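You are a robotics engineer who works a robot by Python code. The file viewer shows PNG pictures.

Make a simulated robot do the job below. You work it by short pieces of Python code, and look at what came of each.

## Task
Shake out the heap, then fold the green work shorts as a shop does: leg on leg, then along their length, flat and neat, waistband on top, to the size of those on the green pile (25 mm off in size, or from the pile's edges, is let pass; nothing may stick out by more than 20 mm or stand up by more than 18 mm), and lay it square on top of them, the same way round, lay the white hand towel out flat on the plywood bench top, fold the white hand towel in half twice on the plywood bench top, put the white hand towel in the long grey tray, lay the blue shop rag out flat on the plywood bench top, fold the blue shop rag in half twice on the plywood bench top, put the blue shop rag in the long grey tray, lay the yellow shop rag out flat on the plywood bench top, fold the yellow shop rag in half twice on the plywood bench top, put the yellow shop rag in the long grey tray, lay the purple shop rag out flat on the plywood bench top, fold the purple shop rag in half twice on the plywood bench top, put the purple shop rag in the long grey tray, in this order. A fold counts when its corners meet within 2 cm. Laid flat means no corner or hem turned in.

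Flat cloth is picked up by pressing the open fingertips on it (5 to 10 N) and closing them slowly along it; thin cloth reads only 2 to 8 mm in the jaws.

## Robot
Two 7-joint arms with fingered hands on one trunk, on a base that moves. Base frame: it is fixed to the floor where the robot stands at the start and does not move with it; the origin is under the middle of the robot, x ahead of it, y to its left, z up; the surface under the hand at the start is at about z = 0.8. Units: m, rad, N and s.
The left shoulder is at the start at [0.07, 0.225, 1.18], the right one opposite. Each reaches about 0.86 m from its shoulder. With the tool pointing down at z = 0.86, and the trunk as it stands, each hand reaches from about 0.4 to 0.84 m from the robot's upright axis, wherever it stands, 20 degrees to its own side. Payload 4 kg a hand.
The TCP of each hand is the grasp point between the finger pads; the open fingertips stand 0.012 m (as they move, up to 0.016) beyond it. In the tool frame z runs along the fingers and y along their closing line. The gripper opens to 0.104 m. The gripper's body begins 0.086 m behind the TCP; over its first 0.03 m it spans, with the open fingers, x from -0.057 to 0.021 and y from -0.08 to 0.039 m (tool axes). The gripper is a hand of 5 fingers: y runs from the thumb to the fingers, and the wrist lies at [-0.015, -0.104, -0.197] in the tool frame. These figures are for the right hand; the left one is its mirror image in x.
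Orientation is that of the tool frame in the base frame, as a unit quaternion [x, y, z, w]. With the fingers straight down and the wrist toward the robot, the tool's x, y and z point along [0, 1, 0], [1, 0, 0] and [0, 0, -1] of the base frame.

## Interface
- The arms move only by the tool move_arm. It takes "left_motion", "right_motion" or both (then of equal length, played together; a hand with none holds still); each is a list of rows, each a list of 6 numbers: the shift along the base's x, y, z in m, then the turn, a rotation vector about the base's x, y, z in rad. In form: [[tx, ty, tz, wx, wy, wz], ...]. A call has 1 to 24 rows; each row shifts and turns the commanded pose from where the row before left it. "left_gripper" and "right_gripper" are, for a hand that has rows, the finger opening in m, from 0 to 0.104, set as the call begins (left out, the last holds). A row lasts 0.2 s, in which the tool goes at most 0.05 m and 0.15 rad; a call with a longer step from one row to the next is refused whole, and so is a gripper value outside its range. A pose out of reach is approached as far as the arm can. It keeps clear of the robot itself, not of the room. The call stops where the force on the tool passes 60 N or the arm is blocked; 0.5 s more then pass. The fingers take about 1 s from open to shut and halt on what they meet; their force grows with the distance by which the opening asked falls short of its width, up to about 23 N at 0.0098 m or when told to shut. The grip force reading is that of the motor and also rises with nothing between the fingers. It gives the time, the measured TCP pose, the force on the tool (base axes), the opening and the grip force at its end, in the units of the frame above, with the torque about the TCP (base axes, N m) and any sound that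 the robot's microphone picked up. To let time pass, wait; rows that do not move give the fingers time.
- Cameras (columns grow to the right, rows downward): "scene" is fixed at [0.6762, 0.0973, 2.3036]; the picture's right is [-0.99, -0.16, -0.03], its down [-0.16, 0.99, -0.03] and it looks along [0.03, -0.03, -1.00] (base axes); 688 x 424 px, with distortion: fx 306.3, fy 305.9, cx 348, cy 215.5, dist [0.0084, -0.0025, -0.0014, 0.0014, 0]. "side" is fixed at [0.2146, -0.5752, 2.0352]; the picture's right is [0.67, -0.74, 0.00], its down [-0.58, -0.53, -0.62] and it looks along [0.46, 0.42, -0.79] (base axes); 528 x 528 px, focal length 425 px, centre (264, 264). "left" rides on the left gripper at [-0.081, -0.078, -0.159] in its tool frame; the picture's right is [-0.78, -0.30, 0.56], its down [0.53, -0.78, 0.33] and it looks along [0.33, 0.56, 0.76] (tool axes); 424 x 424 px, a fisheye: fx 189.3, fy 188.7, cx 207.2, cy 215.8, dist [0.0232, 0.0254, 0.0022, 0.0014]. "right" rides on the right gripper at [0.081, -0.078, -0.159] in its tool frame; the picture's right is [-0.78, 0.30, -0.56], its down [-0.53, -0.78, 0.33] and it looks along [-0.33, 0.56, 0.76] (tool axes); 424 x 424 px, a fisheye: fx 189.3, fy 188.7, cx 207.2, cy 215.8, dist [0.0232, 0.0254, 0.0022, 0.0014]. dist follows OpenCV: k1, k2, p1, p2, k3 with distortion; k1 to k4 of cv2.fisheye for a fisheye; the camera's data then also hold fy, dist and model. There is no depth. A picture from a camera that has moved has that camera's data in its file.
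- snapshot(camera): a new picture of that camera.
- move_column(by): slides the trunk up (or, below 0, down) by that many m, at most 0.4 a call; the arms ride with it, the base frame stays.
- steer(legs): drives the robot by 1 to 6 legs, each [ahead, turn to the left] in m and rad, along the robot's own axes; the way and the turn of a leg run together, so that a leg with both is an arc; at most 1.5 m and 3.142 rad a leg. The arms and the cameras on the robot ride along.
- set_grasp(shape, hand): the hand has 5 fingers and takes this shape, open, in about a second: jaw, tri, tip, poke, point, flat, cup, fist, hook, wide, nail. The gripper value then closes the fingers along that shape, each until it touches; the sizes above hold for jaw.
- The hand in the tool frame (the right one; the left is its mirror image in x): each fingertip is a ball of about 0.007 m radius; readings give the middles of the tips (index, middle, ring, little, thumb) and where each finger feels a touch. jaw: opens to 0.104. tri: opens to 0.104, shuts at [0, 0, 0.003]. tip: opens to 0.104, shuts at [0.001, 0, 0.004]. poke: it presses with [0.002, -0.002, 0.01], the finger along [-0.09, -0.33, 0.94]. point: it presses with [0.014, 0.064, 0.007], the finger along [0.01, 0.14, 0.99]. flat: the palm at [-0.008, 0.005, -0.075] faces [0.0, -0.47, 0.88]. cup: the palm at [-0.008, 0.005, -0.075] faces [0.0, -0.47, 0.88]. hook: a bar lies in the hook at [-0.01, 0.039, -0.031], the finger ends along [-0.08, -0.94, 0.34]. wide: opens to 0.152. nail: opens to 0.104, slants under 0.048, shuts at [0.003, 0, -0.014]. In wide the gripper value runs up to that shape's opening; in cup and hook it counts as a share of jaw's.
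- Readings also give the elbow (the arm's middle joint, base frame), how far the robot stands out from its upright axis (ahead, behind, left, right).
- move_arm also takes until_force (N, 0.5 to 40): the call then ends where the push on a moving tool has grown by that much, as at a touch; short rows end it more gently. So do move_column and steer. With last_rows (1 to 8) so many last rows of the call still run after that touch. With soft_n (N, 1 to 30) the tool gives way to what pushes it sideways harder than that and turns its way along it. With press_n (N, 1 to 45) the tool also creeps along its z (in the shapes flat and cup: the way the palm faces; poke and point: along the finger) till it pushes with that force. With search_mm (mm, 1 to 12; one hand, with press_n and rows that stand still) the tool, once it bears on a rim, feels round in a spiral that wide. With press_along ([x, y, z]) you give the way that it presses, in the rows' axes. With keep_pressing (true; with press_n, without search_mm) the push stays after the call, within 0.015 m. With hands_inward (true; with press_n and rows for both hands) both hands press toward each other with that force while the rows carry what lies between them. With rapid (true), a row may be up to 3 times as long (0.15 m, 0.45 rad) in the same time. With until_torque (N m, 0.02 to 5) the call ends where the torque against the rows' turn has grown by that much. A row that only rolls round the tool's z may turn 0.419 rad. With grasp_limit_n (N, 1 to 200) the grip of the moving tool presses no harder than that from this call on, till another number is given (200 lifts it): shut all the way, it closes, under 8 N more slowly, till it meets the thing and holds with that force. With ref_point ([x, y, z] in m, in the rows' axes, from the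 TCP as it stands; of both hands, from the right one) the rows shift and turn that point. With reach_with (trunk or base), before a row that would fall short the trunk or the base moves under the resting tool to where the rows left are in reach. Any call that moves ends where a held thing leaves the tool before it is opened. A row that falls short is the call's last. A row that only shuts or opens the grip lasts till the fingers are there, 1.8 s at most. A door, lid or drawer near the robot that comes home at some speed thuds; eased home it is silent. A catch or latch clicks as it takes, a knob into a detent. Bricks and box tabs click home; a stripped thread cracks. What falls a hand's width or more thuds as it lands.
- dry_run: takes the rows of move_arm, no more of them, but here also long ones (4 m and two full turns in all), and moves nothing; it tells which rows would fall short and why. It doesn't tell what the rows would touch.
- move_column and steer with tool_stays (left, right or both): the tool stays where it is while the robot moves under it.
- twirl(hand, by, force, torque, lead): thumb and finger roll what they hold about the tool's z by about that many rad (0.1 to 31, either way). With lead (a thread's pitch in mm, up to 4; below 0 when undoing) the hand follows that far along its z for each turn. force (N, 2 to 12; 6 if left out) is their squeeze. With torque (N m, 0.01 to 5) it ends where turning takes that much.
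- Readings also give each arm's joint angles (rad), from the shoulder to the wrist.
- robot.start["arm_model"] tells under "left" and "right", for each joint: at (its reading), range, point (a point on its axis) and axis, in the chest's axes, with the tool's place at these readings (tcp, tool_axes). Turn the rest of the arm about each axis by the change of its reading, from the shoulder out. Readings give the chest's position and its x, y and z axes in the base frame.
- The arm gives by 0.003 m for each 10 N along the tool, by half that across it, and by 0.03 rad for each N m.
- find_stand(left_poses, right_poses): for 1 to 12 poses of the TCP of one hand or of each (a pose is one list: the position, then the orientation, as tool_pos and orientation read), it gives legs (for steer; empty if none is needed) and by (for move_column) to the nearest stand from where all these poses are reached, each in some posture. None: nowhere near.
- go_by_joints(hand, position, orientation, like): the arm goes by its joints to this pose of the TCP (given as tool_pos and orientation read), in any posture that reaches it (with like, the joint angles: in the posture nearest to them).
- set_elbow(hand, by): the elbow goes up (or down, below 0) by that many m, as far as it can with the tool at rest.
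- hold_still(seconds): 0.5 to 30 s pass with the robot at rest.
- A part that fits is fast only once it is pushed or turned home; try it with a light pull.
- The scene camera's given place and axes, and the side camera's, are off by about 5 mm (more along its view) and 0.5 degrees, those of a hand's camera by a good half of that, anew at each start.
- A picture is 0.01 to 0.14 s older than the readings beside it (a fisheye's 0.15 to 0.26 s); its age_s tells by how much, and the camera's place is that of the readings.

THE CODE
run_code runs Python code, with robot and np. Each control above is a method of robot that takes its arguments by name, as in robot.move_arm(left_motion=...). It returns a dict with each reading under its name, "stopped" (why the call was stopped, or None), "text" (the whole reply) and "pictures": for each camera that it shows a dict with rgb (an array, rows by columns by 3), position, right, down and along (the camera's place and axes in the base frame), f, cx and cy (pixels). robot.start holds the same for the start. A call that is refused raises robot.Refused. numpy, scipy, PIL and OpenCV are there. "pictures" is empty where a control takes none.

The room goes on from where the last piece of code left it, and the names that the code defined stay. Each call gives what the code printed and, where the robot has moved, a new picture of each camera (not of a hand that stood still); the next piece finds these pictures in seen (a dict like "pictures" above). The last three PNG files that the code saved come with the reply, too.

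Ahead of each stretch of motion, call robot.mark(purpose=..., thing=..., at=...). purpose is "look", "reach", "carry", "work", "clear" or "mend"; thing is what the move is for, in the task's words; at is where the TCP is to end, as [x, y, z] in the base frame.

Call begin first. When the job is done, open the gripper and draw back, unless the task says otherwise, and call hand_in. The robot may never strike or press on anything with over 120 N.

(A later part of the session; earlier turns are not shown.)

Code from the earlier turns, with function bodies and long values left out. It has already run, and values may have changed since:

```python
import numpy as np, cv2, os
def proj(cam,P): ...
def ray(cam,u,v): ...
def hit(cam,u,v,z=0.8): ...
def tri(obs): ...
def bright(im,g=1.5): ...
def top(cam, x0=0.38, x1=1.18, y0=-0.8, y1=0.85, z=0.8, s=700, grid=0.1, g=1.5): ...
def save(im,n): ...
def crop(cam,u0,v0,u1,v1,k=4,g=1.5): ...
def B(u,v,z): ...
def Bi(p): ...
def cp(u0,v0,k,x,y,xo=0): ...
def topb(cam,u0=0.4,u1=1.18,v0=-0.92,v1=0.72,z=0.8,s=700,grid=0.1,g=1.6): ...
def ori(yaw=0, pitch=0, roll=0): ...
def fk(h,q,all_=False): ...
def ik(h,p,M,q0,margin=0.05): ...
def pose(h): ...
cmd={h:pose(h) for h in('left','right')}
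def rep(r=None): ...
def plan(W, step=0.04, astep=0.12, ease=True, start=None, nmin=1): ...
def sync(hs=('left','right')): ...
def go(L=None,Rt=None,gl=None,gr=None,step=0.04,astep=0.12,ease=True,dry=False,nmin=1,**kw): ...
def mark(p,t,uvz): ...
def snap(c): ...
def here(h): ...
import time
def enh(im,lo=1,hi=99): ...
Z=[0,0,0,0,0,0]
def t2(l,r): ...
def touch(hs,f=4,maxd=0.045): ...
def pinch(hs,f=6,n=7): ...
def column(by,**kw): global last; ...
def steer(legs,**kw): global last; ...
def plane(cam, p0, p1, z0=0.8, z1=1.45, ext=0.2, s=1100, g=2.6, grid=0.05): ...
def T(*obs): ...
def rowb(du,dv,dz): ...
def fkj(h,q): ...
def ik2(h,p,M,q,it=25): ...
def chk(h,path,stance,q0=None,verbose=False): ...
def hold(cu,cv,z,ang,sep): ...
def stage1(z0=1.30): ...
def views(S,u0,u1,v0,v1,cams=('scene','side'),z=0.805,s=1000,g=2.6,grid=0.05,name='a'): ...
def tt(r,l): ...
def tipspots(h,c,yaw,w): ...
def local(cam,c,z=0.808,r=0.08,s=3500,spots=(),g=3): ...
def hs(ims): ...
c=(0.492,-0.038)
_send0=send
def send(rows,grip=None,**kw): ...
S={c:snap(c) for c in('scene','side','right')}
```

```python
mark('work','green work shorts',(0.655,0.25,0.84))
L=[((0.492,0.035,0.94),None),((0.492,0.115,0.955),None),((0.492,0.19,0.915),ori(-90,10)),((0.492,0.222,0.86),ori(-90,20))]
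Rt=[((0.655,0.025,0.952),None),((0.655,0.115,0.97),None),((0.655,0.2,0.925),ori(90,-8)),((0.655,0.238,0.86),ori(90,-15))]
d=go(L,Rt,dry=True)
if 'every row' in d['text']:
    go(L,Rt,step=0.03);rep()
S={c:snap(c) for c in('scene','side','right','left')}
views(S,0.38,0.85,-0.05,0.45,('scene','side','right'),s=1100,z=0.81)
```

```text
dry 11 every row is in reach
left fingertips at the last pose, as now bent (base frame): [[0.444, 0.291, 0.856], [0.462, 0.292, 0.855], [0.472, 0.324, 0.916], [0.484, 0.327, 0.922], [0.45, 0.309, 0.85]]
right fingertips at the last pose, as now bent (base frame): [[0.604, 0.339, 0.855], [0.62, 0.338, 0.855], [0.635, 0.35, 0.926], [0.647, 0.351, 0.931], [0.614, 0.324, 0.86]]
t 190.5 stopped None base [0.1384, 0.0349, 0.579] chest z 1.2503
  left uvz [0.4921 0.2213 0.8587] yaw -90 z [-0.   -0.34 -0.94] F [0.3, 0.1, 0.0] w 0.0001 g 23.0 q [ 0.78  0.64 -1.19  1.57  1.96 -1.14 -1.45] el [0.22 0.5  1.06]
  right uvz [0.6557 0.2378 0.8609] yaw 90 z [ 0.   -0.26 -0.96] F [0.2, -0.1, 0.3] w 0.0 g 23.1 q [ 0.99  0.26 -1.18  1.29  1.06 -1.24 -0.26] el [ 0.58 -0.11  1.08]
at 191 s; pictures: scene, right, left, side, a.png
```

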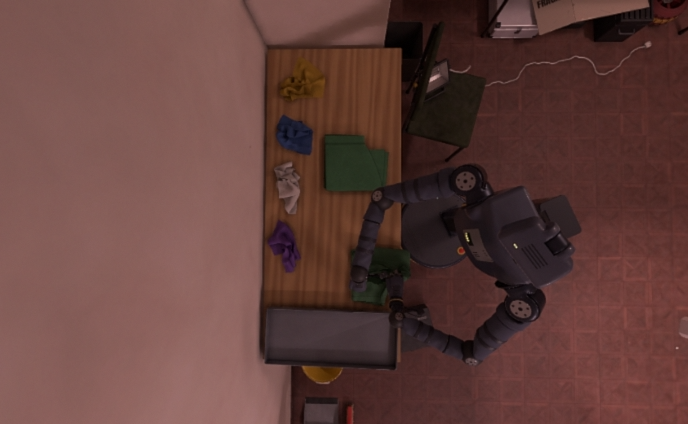

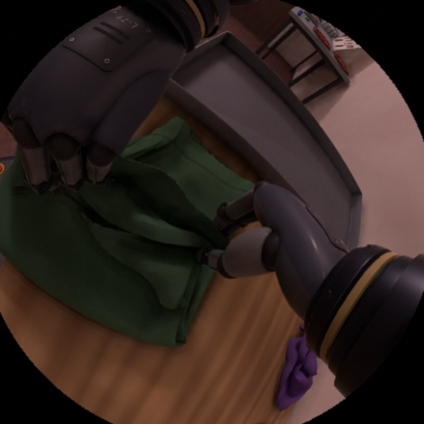

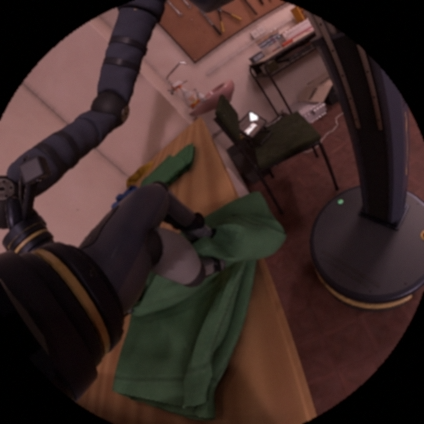

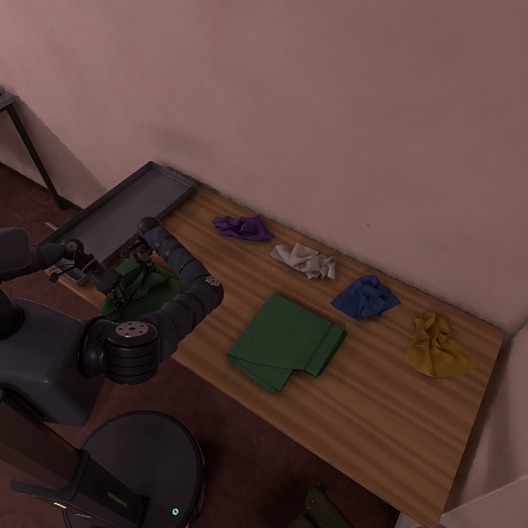

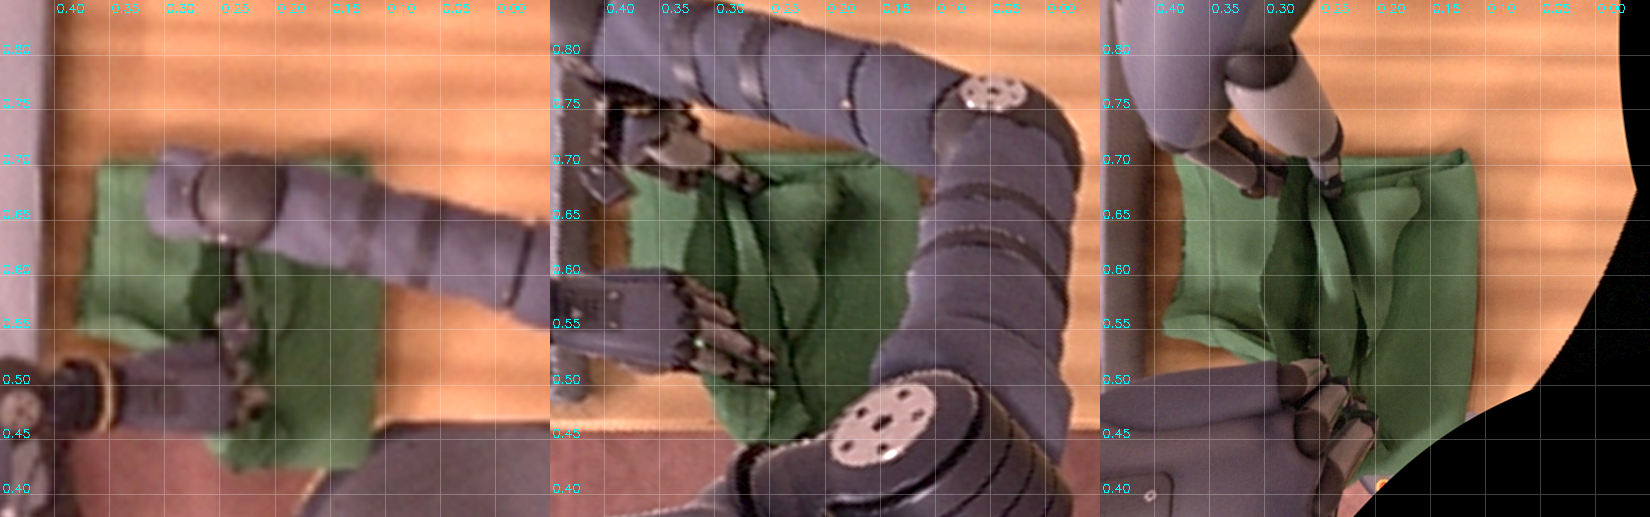

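```python
go([((0.492,0.23,0.84),None)],[((0.655,0.245,0.84),None)],step=0.015)
send({'left':[Z]*3,'right':[Z]*3},{'left':0.03,'right':0.03})
mark('clear','green work shorts',(0.655,0.30,0.92))
go([((0.492,0.27,0.842),None),((0.492,0.315,0.86),None),((0.49,0.33,0.93),ori(-80,10))],[((0.655,0.28,0.84),None),((0.655,0.315,0.86),None),((0.68,0.28,0.94),ori(85,0))],step=0.025);rep()
S={c:snap(c) for c in('scene','side','right','left')}
views(S,0.38,0.78,0.05,0.45,('scene','left','right'),s=1300,z=0.815)
save(crop(S['right'],20,170,250,400,5,3),'b')
```

```text
t 195.4 stopped None base [0.1384, 0.0349, 0.579] chest z 1.2497
  left uvz [0.4901 0.3303 0.9284] yaw -80 z [ 0.03 -0.17 -0.98] F [-0.7, 1.0, 0.5] w 0.0311 g 0.1 q [ 0.91  0.88 -1.11  1.71  1.93 -1.21 -1.24] el [0.18 0.55 1.12]
  right uvz [0.6812 0.2799 0.9429] yaw 85 z [ 0.  0. -1.] F [-0.4, 0.0, -0.5] w 0.031 g 0.2 q [ 1.02  0.29 -1.04  1.36  1.09 -1.13 -0.2 ] el [ 0.59 -0.12  1.09]
at 195 s; pictures: scene, right, left, side, a.png, b.png
```

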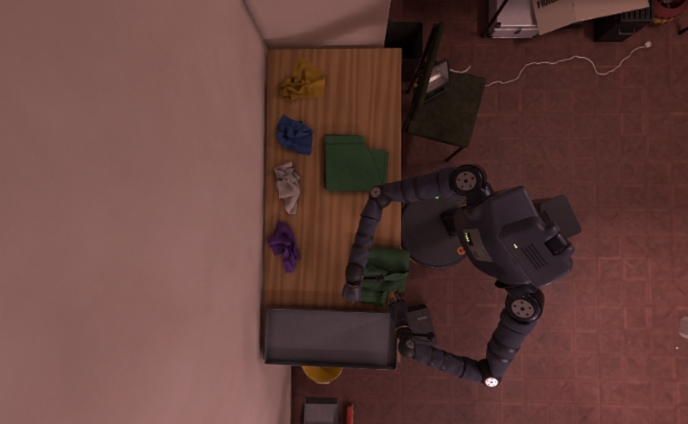

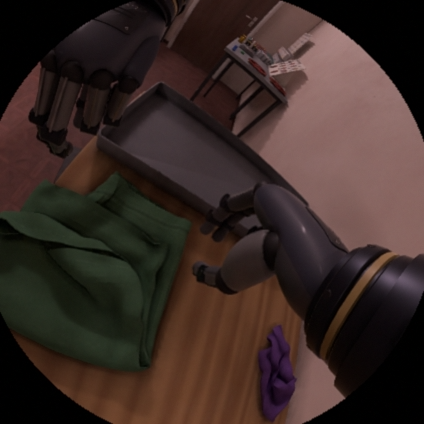

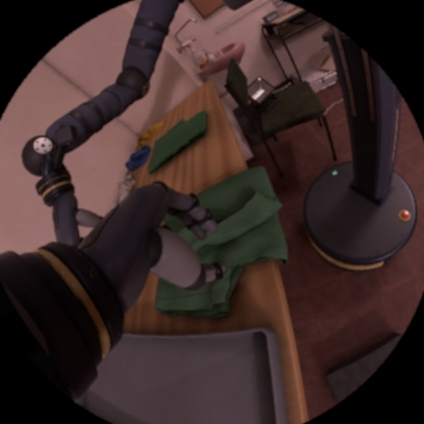

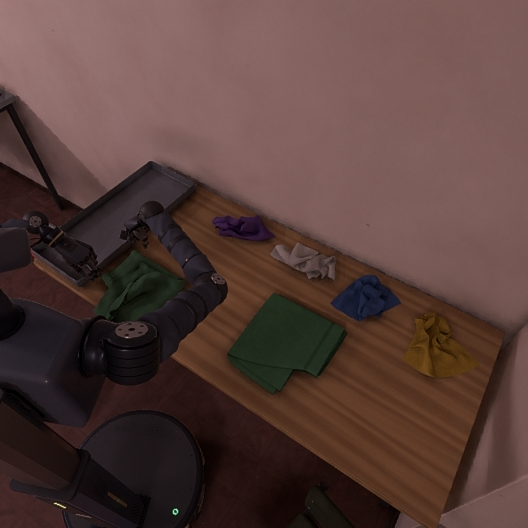

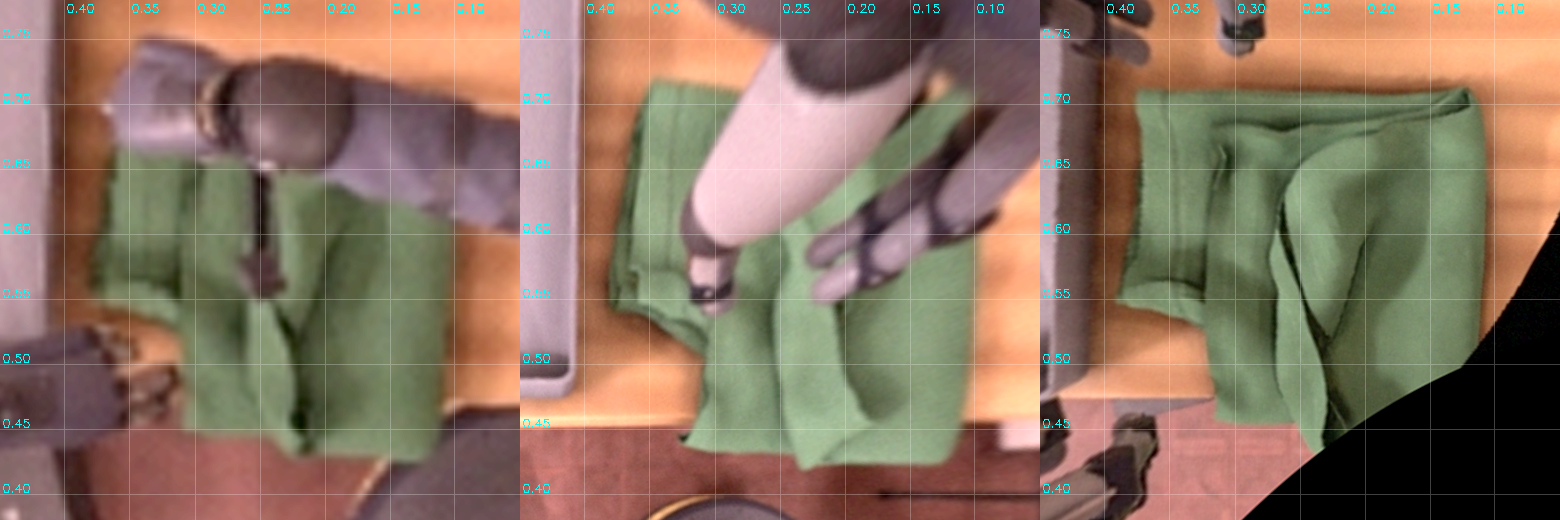

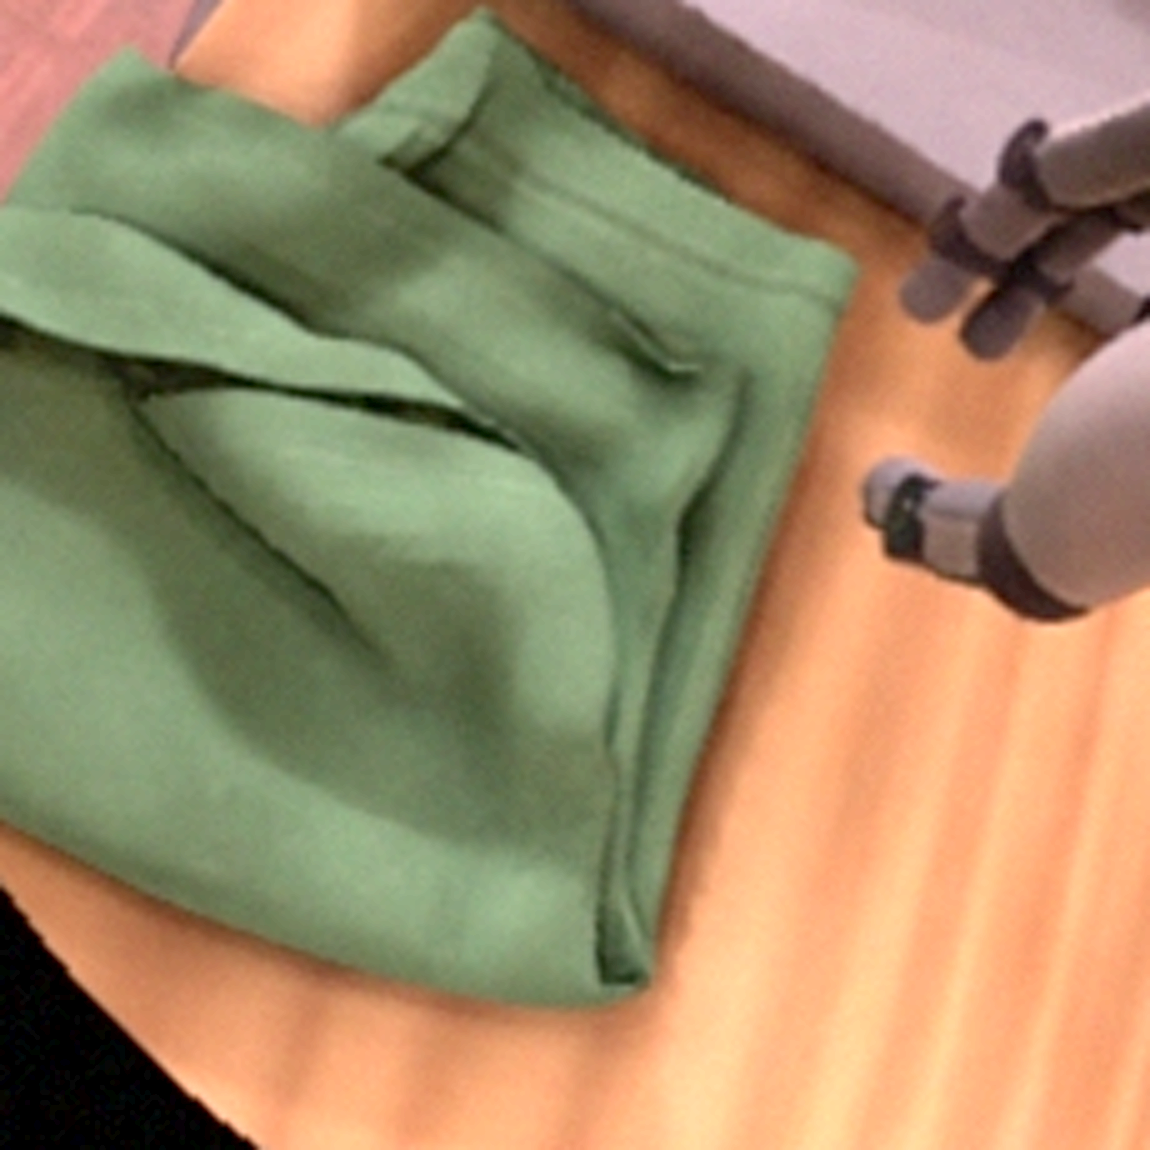

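```python
mark('work','green work shorts',(0.56,0.33,0.83))
L=[((0.52,0.44,0.99),ori(-60,10)),((0.56,0.52,1.0),ori(-45,10)),((0.58,0.54,1.0),ori(-45,10))]
Rt=[((0.62,0.19,0.91),ori(50)),((0.56,0.15,0.86),ori(15)),((0.56,0.155,0.83),ori(12))]
d=go(L+[(None,None)],Rt+[((0.56,0.33,0.828),ori(12))],dry=True)
if 'every row' in d['text']:
    go(L,Rt,gr=0.10);rep()
    go(Rt=[((0.56,0.325,0.828),ori(12))],step=0.02);rep()
    go(Rt=[((0.56,0.32,0.88),ori(12)),((0.50,0.16,0.93),ori(60))],gr=0.06)
S={c:snap(c) for c in('scene','side','right','left')}
views(S,0.38,0.78,0.05,0.45,('scene','left','right'),s=1300,z=0.815)
```

```text
dry 20 every row is in reach
left fingertips at the last pose, as now bent (base frame): [[0.505, 0.6, 0.999], [0.515, 0.614, 0.999], [0.493, 0.65, 1.053], [0.498, 0.66, 1.059], [0.474, 0.633, 0.992]]
right fingertips at the last pose, as now bent (base frame): [[0.521, 0.426, 0.822], [0.528, 0.409, 0.822], [0.506, 0.384, 0.881], [0.509, 0.373, 0.888], [0.483, 0.402, 0.824]]
t 198.2 stopped None base [0.1385, 0.0349, 0.579] chest z 1.2504
  left uvz [0.5783 0.5389 0.998 ] yaw -45 z [ 0.12 -0.13 -0.98] F [0.2, -0.2, 0.9] w 0.0311 g 0.0 q [ 1.1   0.89 -0.99  1.17  1.96 -1.24 -1.13] el [0.2  0.55 1.16]
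  right uvz [0.5597 0.156  0.8287] yaw 12 z [ 0.  0. -1.] F [-0.4, -0.5, 0.0] w 0.0946 g 0.1 q [ 0.46  0.35 -1.14  1.95 -0.07 -1.68  1.34] el [ 0.48 -0.19  0.97]
t 200.6 stopped None base [0.1384, 0.0349, 0.579] chest z 1.251
  left uvz [0.5783 0.5388 0.9977] yaw -45 z [ 0.12 -0.13 -0.98] F [0.4, -0.2, 0.3] w 0.0311 g 0.1 q [ 1.12  0.9  -1.03  1.18  1.98 -1.22 -1.13] el [0.2  0.56 1.17]
  right uvz [0.559  0.3274 0.8261] yaw 12 z [ 0. -0. -1.] F [0.2, -0.4, -0.5] w 0.0946 g 0.0 q [ 0.74 -0.11 -1.28  1.32  0.03 -1.58  1.45] el [ 0.48 -0.02  1.01]
at 203 s; pictures: scene, right, left, side, a.png
```

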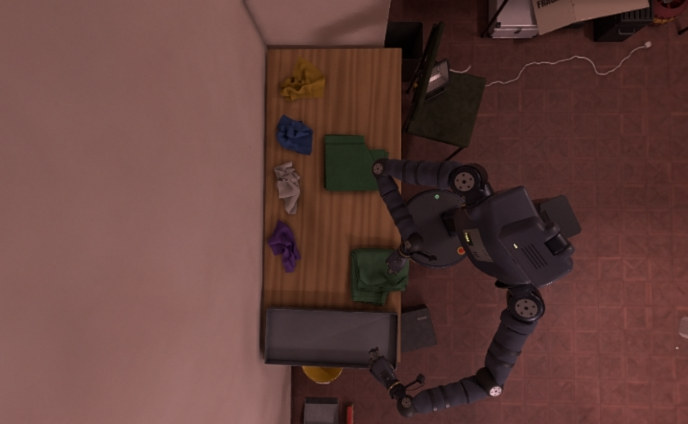

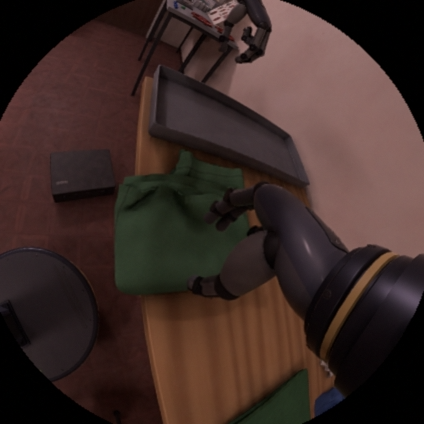

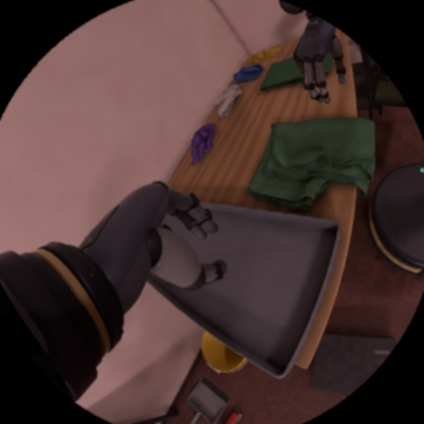

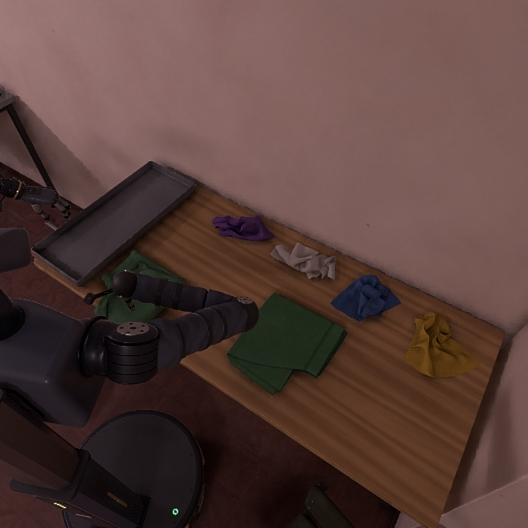

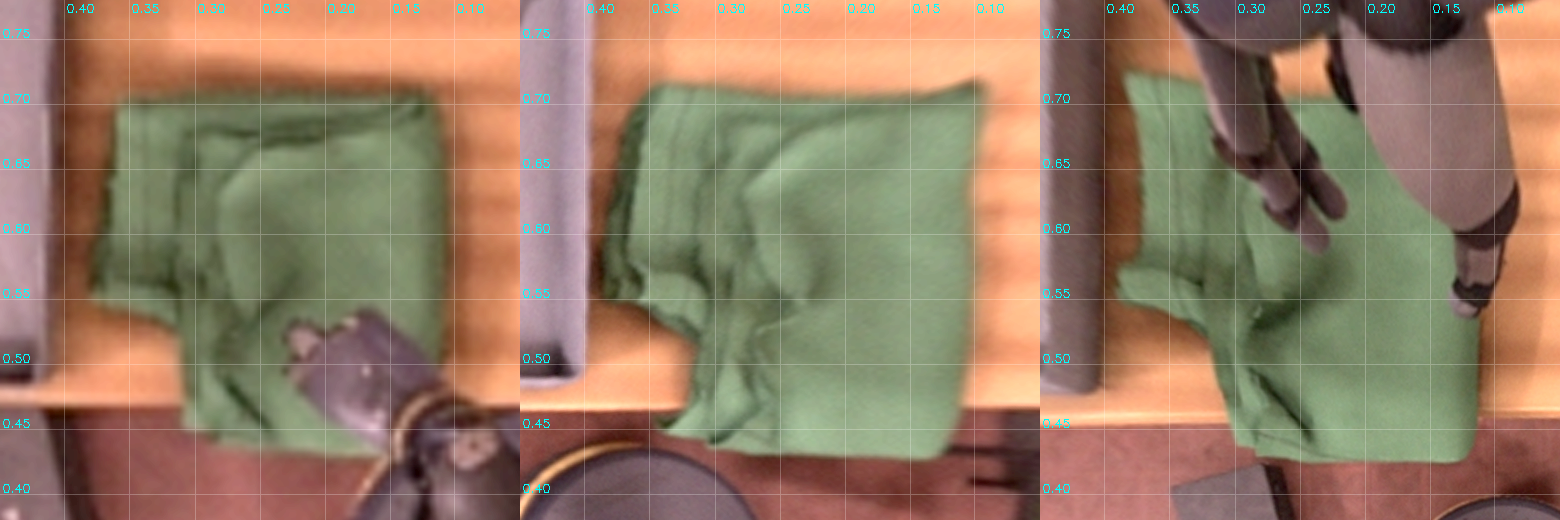

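```python
mark('reach','green work shorts',(0.67,0.135,0.815))
steer([[0.0,np.radians(-20)]])
L=[((0.68,0.2,0.93),ori(-85)),((0.668,0.135,0.87),ori(-90))];Rt=[((0.495,0.10,0.91),ori(80)),((0.49,0.135,0.87),ori(90))]
d=go(L+[((0.668,0.135,0.812),None),((0.668,0.2,1.1),ori(-90,10))],Rt+[((0.49,0.135,0.812),None),((0.49,0.2,1.1),None)],dry=True)
if 'every row' in d['text']:
    go(L,Rt,gl=0.06,gr=0.06);rep()
S={c:snap(c) for c in('right','left')}
save(hs([topb(S[k],0.40,0.76,0.05,0.3,z=0.815,s=2000,g=2.8,grid=0.02) for k in ('left','right')]),'a')
save(np.hstack([crop(S['left'],130,170,330,370,4,3),crop(S['right'],110,130,310,330,4,3)]),'b')
```

```text
base uv [0.143 0.016] heading 4.8 None
dry 34 every row is in reach
left fingertips at the last pose, as now bent (base frame): [[0.626, 0.273, 1.1], [0.643, 0.276, 1.1], [0.652, 0.317, 1.154], [0.663, 0.32, 1.16], [0.627, 0.319, 1.093]]
right fingertips at the last pose, as now bent (base frame): [[0.44, 0.304, 1.095], [0.458, 0.307, 1.095], [0.48, 0.266, 1.155], [0.492, 0.267, 1.161], [0.46, 0.232, 1.096]]
t 207.7 stopped None base [0.139, 0.037, 0.234] chest z 1.2502
  left uvz [0.668  0.133  0.8709] yaw -90 z [ 0.  0. -1.] F [-0.1, -0.5, 0.6] w 0.0578 g 0.0 q [ 1.02  0.55 -1.25  1.38  1.66 -1.11 -1.04] el [0.43 0.42 1.1 ]
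  right uvz [0.4884 0.1333 0.8697] yaw 90 z [ 0. -0. -1.] F [0.2, 1.4, 0.8] w 0.059 g 0.1 q [ 1.03  0.36 -1.6   1.91  0.96 -0.89  0.09] el [ 0.51 -0.28  1.09]
at 208 s; pictures: scene, right, left, side, a.png, b.png
```

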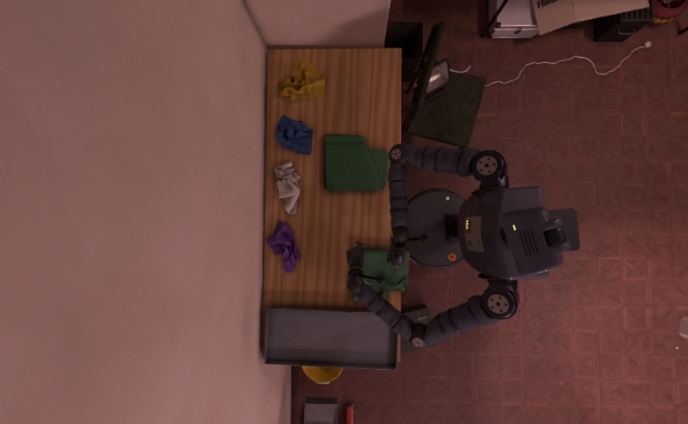

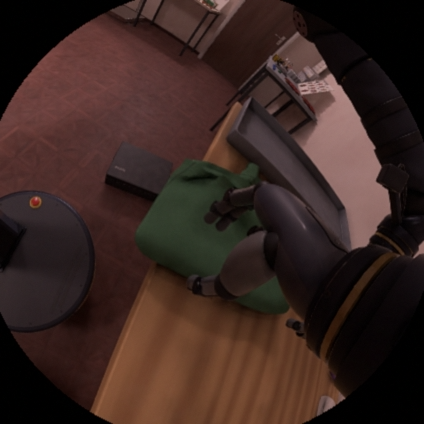

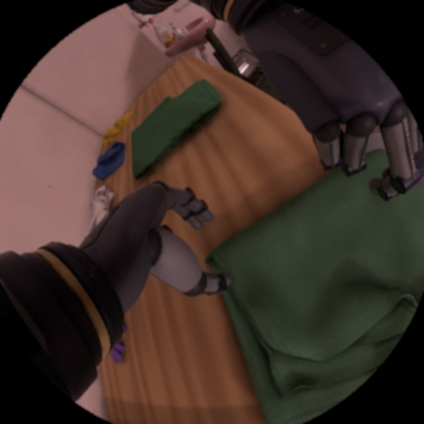

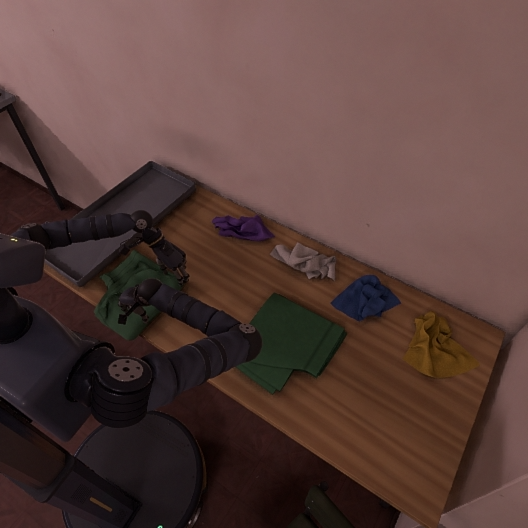

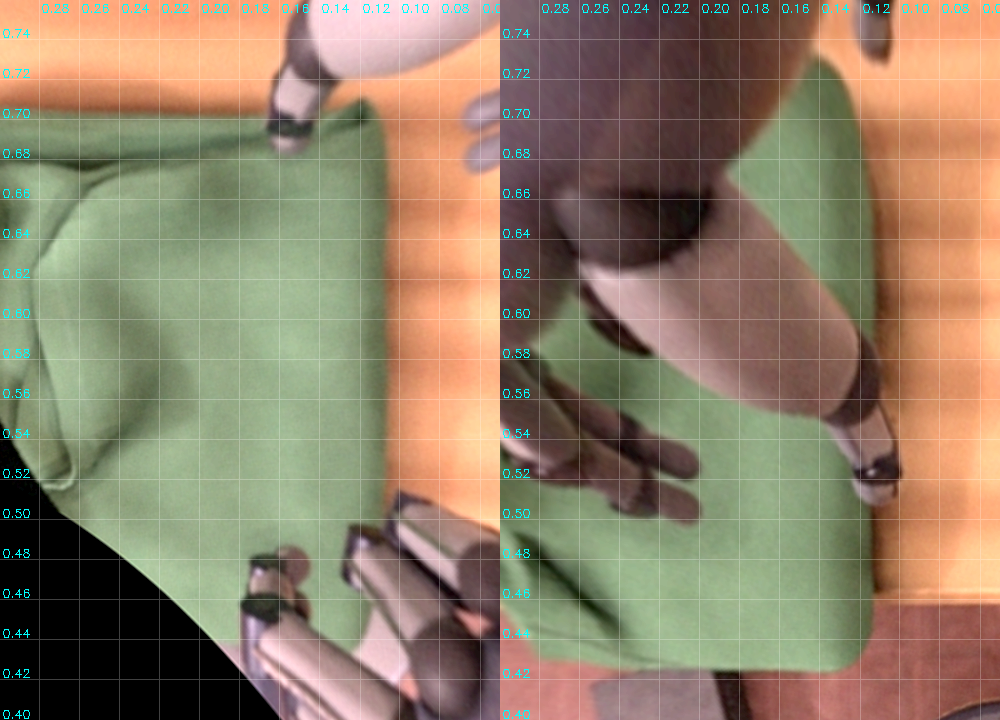

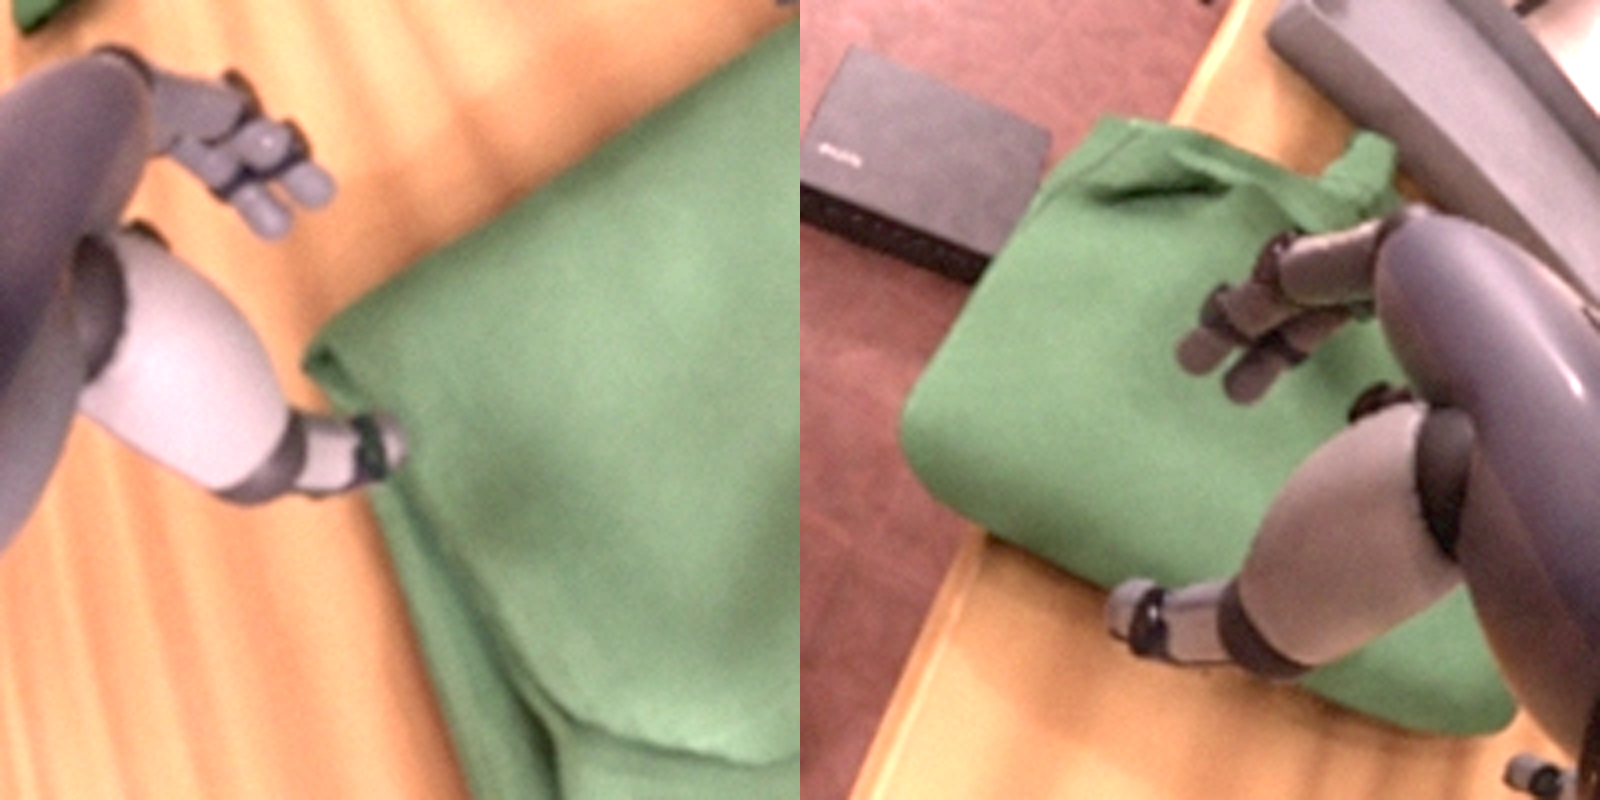

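```python
go([((0.668,0.133,0.83),ori(-90,-3))],[((0.49,0.135,0.83),ori(90,3))],step=0.02)
touch(['left','right'],f=4,maxd=0.025)
pinch(['left','right'],f=6,n=8);rep()
mark('carry','green work shorts',(0.80,-0.185,0.85))
go([((0.668,0.14,0.87),ori(-90)),((0.668,0.17,0.95),ori(-90))],[((0.49,0.142,0.87),ori(90)),((0.49,0.172,0.95),ori(90))],step=0.025);rep()
S={c:snap(c) for c in('right','left','side')}
save(np.hstack([crop(S['left'],170,150,400,380,3,3),crop(S['right'],60,120,290,350,3,3)]),'b')
```

```text
pinch z {'left': np.float64(0.8169), 'right': np.float64(0.8182)} {'left': (0.004, 22.3, [-0.33, -0.38, 6.3]), 'right': (0.0101, 22.4, [0.13, 1.52, 6.27])}
t 214.2 stopped None base [0.139, 0.037, 0.234] chest z 1.2505
  left uvz [0.6662 0.1309 0.8173] yaw -90 z [-0.    0.05 -1.  ] F [-2.1, -1.2, 7.7] w 0.004 g 22.3 q [ 0.97  0.48 -1.31  1.27  1.61 -1.05 -1.08] el [0.44 0.4  1.09]
  right uvz [0.4885 0.1352 0.82  ] yaw 90 z [ 0.    0.06 -1.  ] F [0.5, 1.2, 5.9] w 0.0101 g 22.4 q [ 0.92  0.38 -1.63  1.81  0.92 -0.74 -0.  ] el [ 0.49 -0.29  1.06]
t 216.1 stopped None base [0.139, 0.037, 0.234] chest z 1.2496
  left uvz [0.6697 0.1711 0.947 ] yaw -90 z [ 0.  0. -1.] F [-1.2, 0.2, -0.5] w 0.0002 g 23.4 q [ 1.12  0.66 -1.2   1.48  1.74 -1.23 -0.99] el [0.43 0.45 1.14]
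  right uvz [0.491  0.1697 0.9449] yaw 90 z [ 0.  0. -1.] F [0.9, 0.0, -1.0] w 0.009 g 22.9 q [ 1.14  0.25 -1.49  1.93  1.06 -1.04  0.16] el [ 0.53 -0.24  1.12]
at 216 s; pictures: scene, right, left, side, b.png
```

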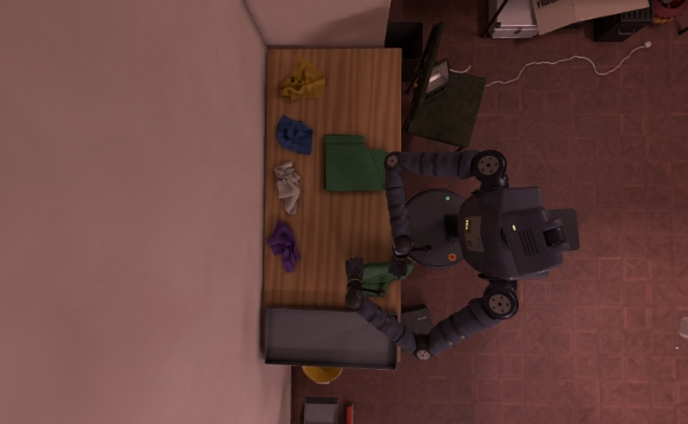

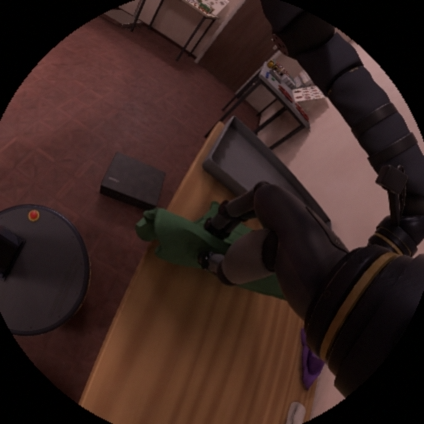

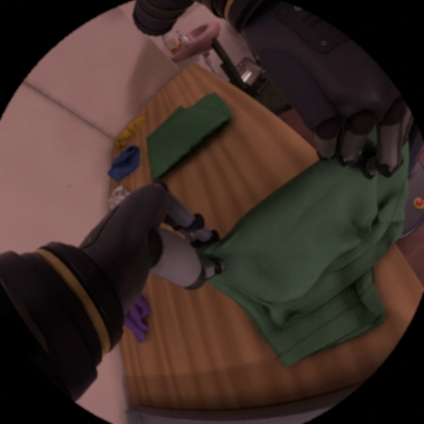

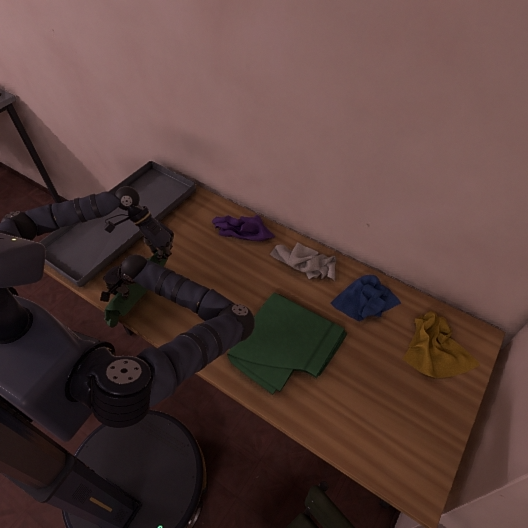

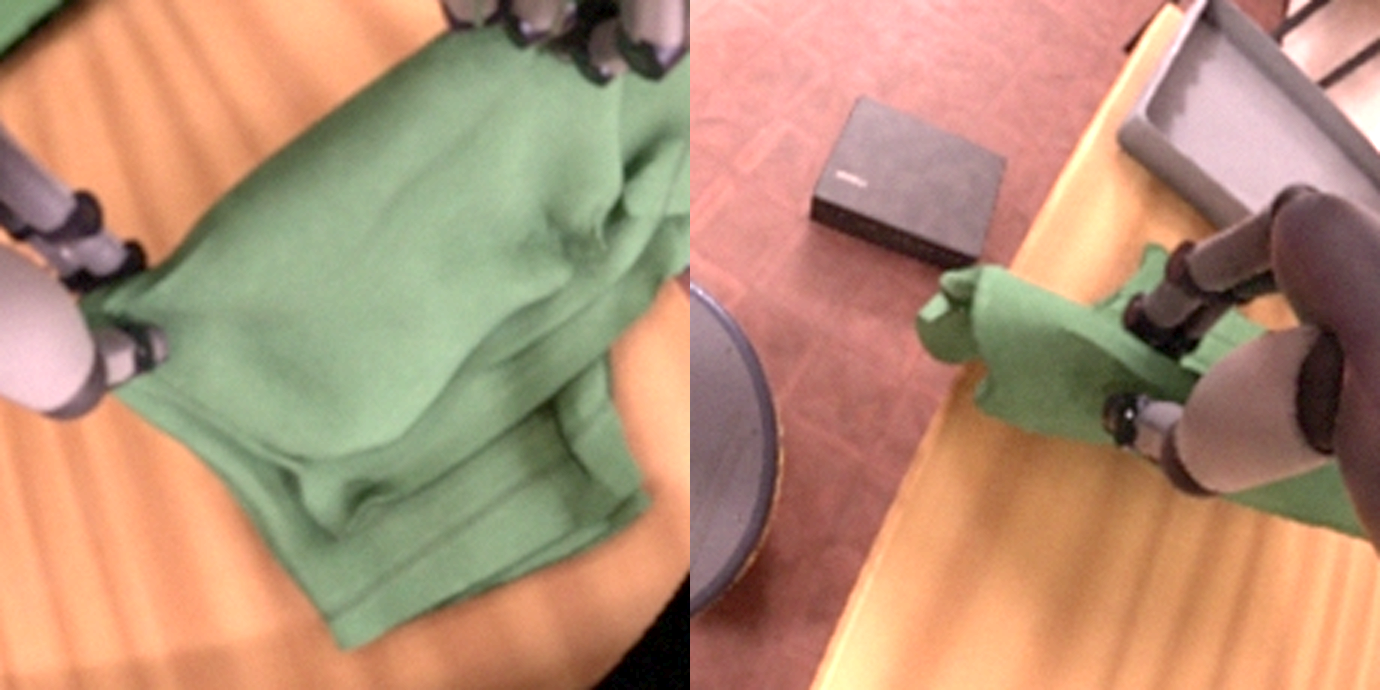

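```python
L=[((0.675,0.19,1.06),ori(-90,5)),((0.72,0.13,1.13),ori(-90,10))];Rt=[((0.497,0.19,1.06),ori(90)),((0.541,0.13,1.13),ori(88,-5))]
d=go(L,Rt,dry=True)
if 'every row' in d['text']:
    go(L,Rt,step=0.025);rep()
time.sleep(2)
S={c:snap(c) for c in('right','left','side','scene')}
save(np.hstack([plane(S[c],pose('left')[0],pose('right')[0],z1=1.18,z0=0.8,ext=0.1,s=1300) for c in ('side','left','right')]),'a')
save(np.hstack([crop(S['left'],170,150,400,380,3,3),crop(S['right'],60,120,290,350,3,3)]),'b')
```

```text
dry 7 every row is in reach
left fingertips at the last pose, as now bent (base frame): [[0.683, 0.236, 1.128], [0.701, 0.239, 1.126], [0.715, 0.255, 1.194], [0.726, 0.259, 1.198], [0.689, 0.256, 1.123]]
right fingertips at the last pose, as now bent (base frame): [[0.507, 0.22, 1.127], [0.521, 0.221, 1.127], [0.54, 0.215, 1.196], [0.552, 0.214, 1.201], [0.518, 0.2, 1.13]]
t 219.0 stopped None base [0.139, 0.037, 0.234] chest z 1.2481
  left uvz [0.7202 0.1305 1.1298] yaw -90 z [ 0.   -0.17 -0.98] F [-1.2, -0.7, -1.8] w 0.0002 g 22.7 q [ 1.4   0.5  -1.06  1.25  1.94 -1.43 -0.92] el [0.48 0.41 1.2 ]
  right uvz [0.5423 0.1309 1.1317] yaw 88 z [-0.   -0.09 -1.  ] F [0.4, -0.2, -1.5] w 0.0071 g 23.2 q [ 1.49  0.27 -1.2   1.86  1.53 -1.37  0.12] el [ 0.56 -0.25  1.23]
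at 221 s; pictures: scene, right, left, side, a.png, b.png
```

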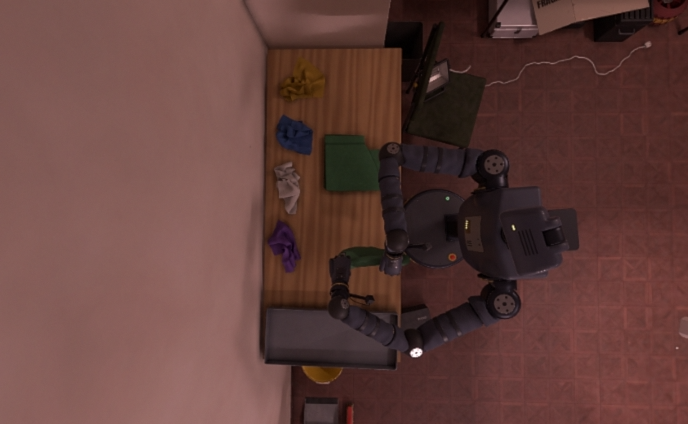

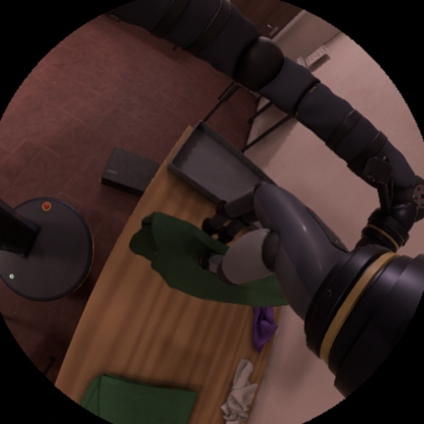

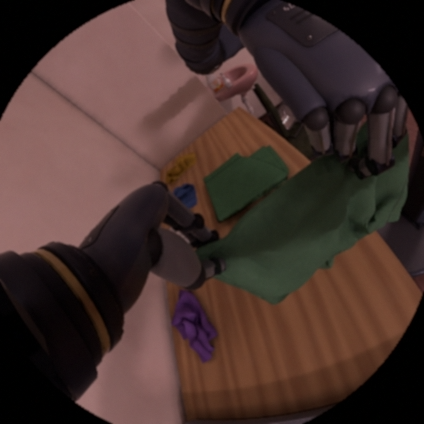

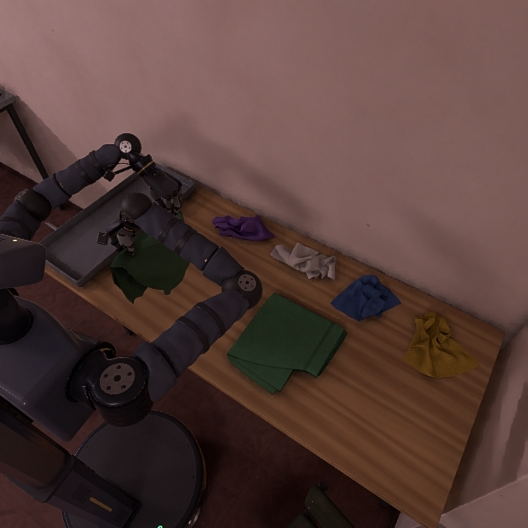

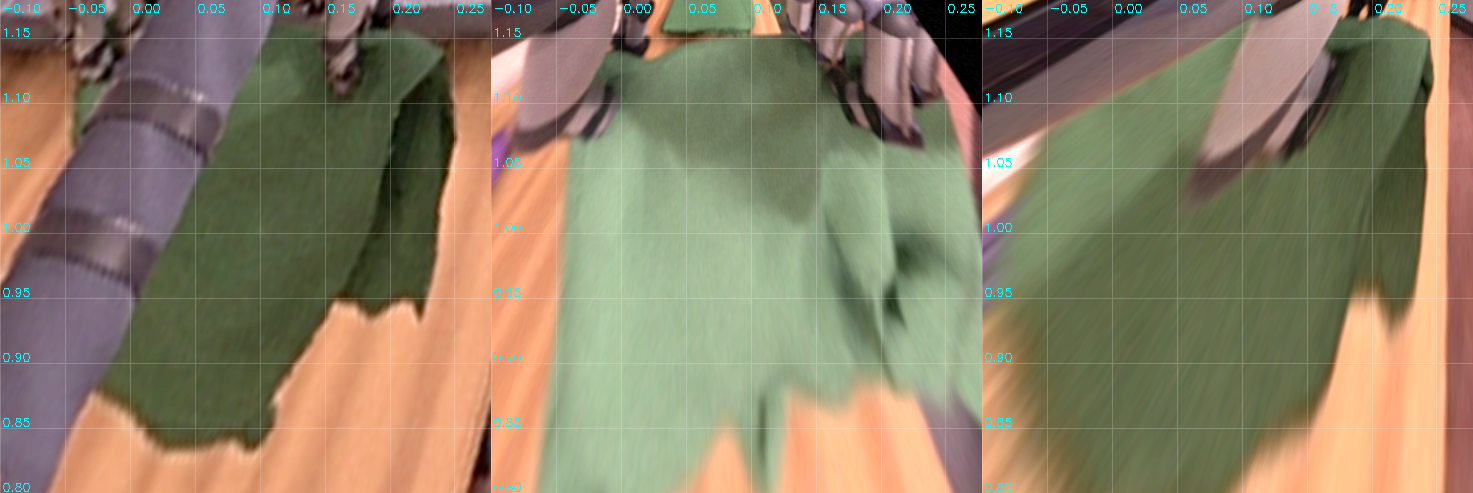

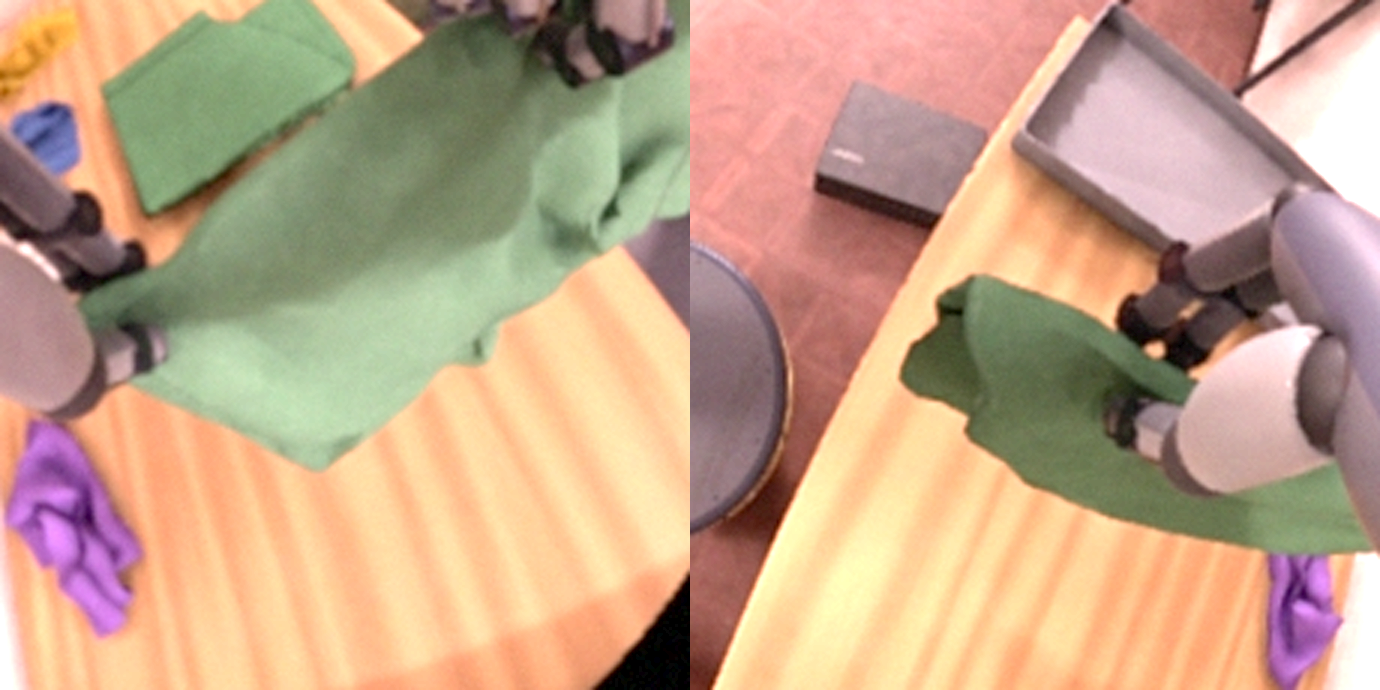

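```python
steer([[0.0,np.radians(-40)],[0.09,0]]);rep()
uL,uR=0.797,0.618
L=[((uL,-0.445,1.125),ori(-85,20))];Rt=[((uR,-0.445,1.125),ori(85,-10))]
lay_L=[((uL,-0.425,1.07),ori(-85,25)),((uL,-0.33,0.97),ori(-88,30)),((uL,-0.23,0.885),ori(-90,35)),((uL,-0.195,0.855),ori(-90,35))]
lay_R=[((uR,-0.425,1.07),ori(85,-12)),((uR,-0.33,0.97),ori(88,-18)),((uR,-0.23,0.885),ori(90,-22)),((uR,-0.195,0.855),ori(90,-22))]
d=go(L+lay_L,Rt+lay_R,dry=True)
```

```text
base uv [ 0.222 -0.037] heading -35.4 None
t 226.2 stopped None base [0.2253, -0.0032, -0.467] chest z 1.2473
  left uvz [ 0.7345 -0.322   1.1289] yaw -130 z [-0.11 -0.13 -0.98] F [0.0, 0.3, -2.6] w 0.0002 g 23.0 q [ 1.4   0.5  -1.06  1.25  1.94 -1.43 -0.92] el [0.73 0.05 1.21]
  right uvz [ 0.5981 -0.2062  1.1308] yaw 48 z [-0.06 -0.06 -1.  ] F [0.4, 0.2, -1.9] w 0.0021 g 22.9 q [ 1.49  0.27 -1.2   1.86  1.53 -1.37  0.12] el [ 0.37 -0.5   1.23]
dry 23 every row is in reach
left fingertips at the last pose, as now bent (base frame): [[0.806, -0.074, 0.852], [0.824, -0.072, 0.851], [0.833, -0.029, 0.908], [0.844, -0.024, 0.91], [0.81, -0.059, 0.842]]
right fingertips at the last pose, as now bent (base frame): [[0.628, -0.098, 0.851], [0.649, -0.091, 0.848], [0.66, -0.075, 0.917], [0.672, -0.074, 0.922], [0.646, -0.11, 0.856]]
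at 226 s; pictures: scene, right, left, side
```

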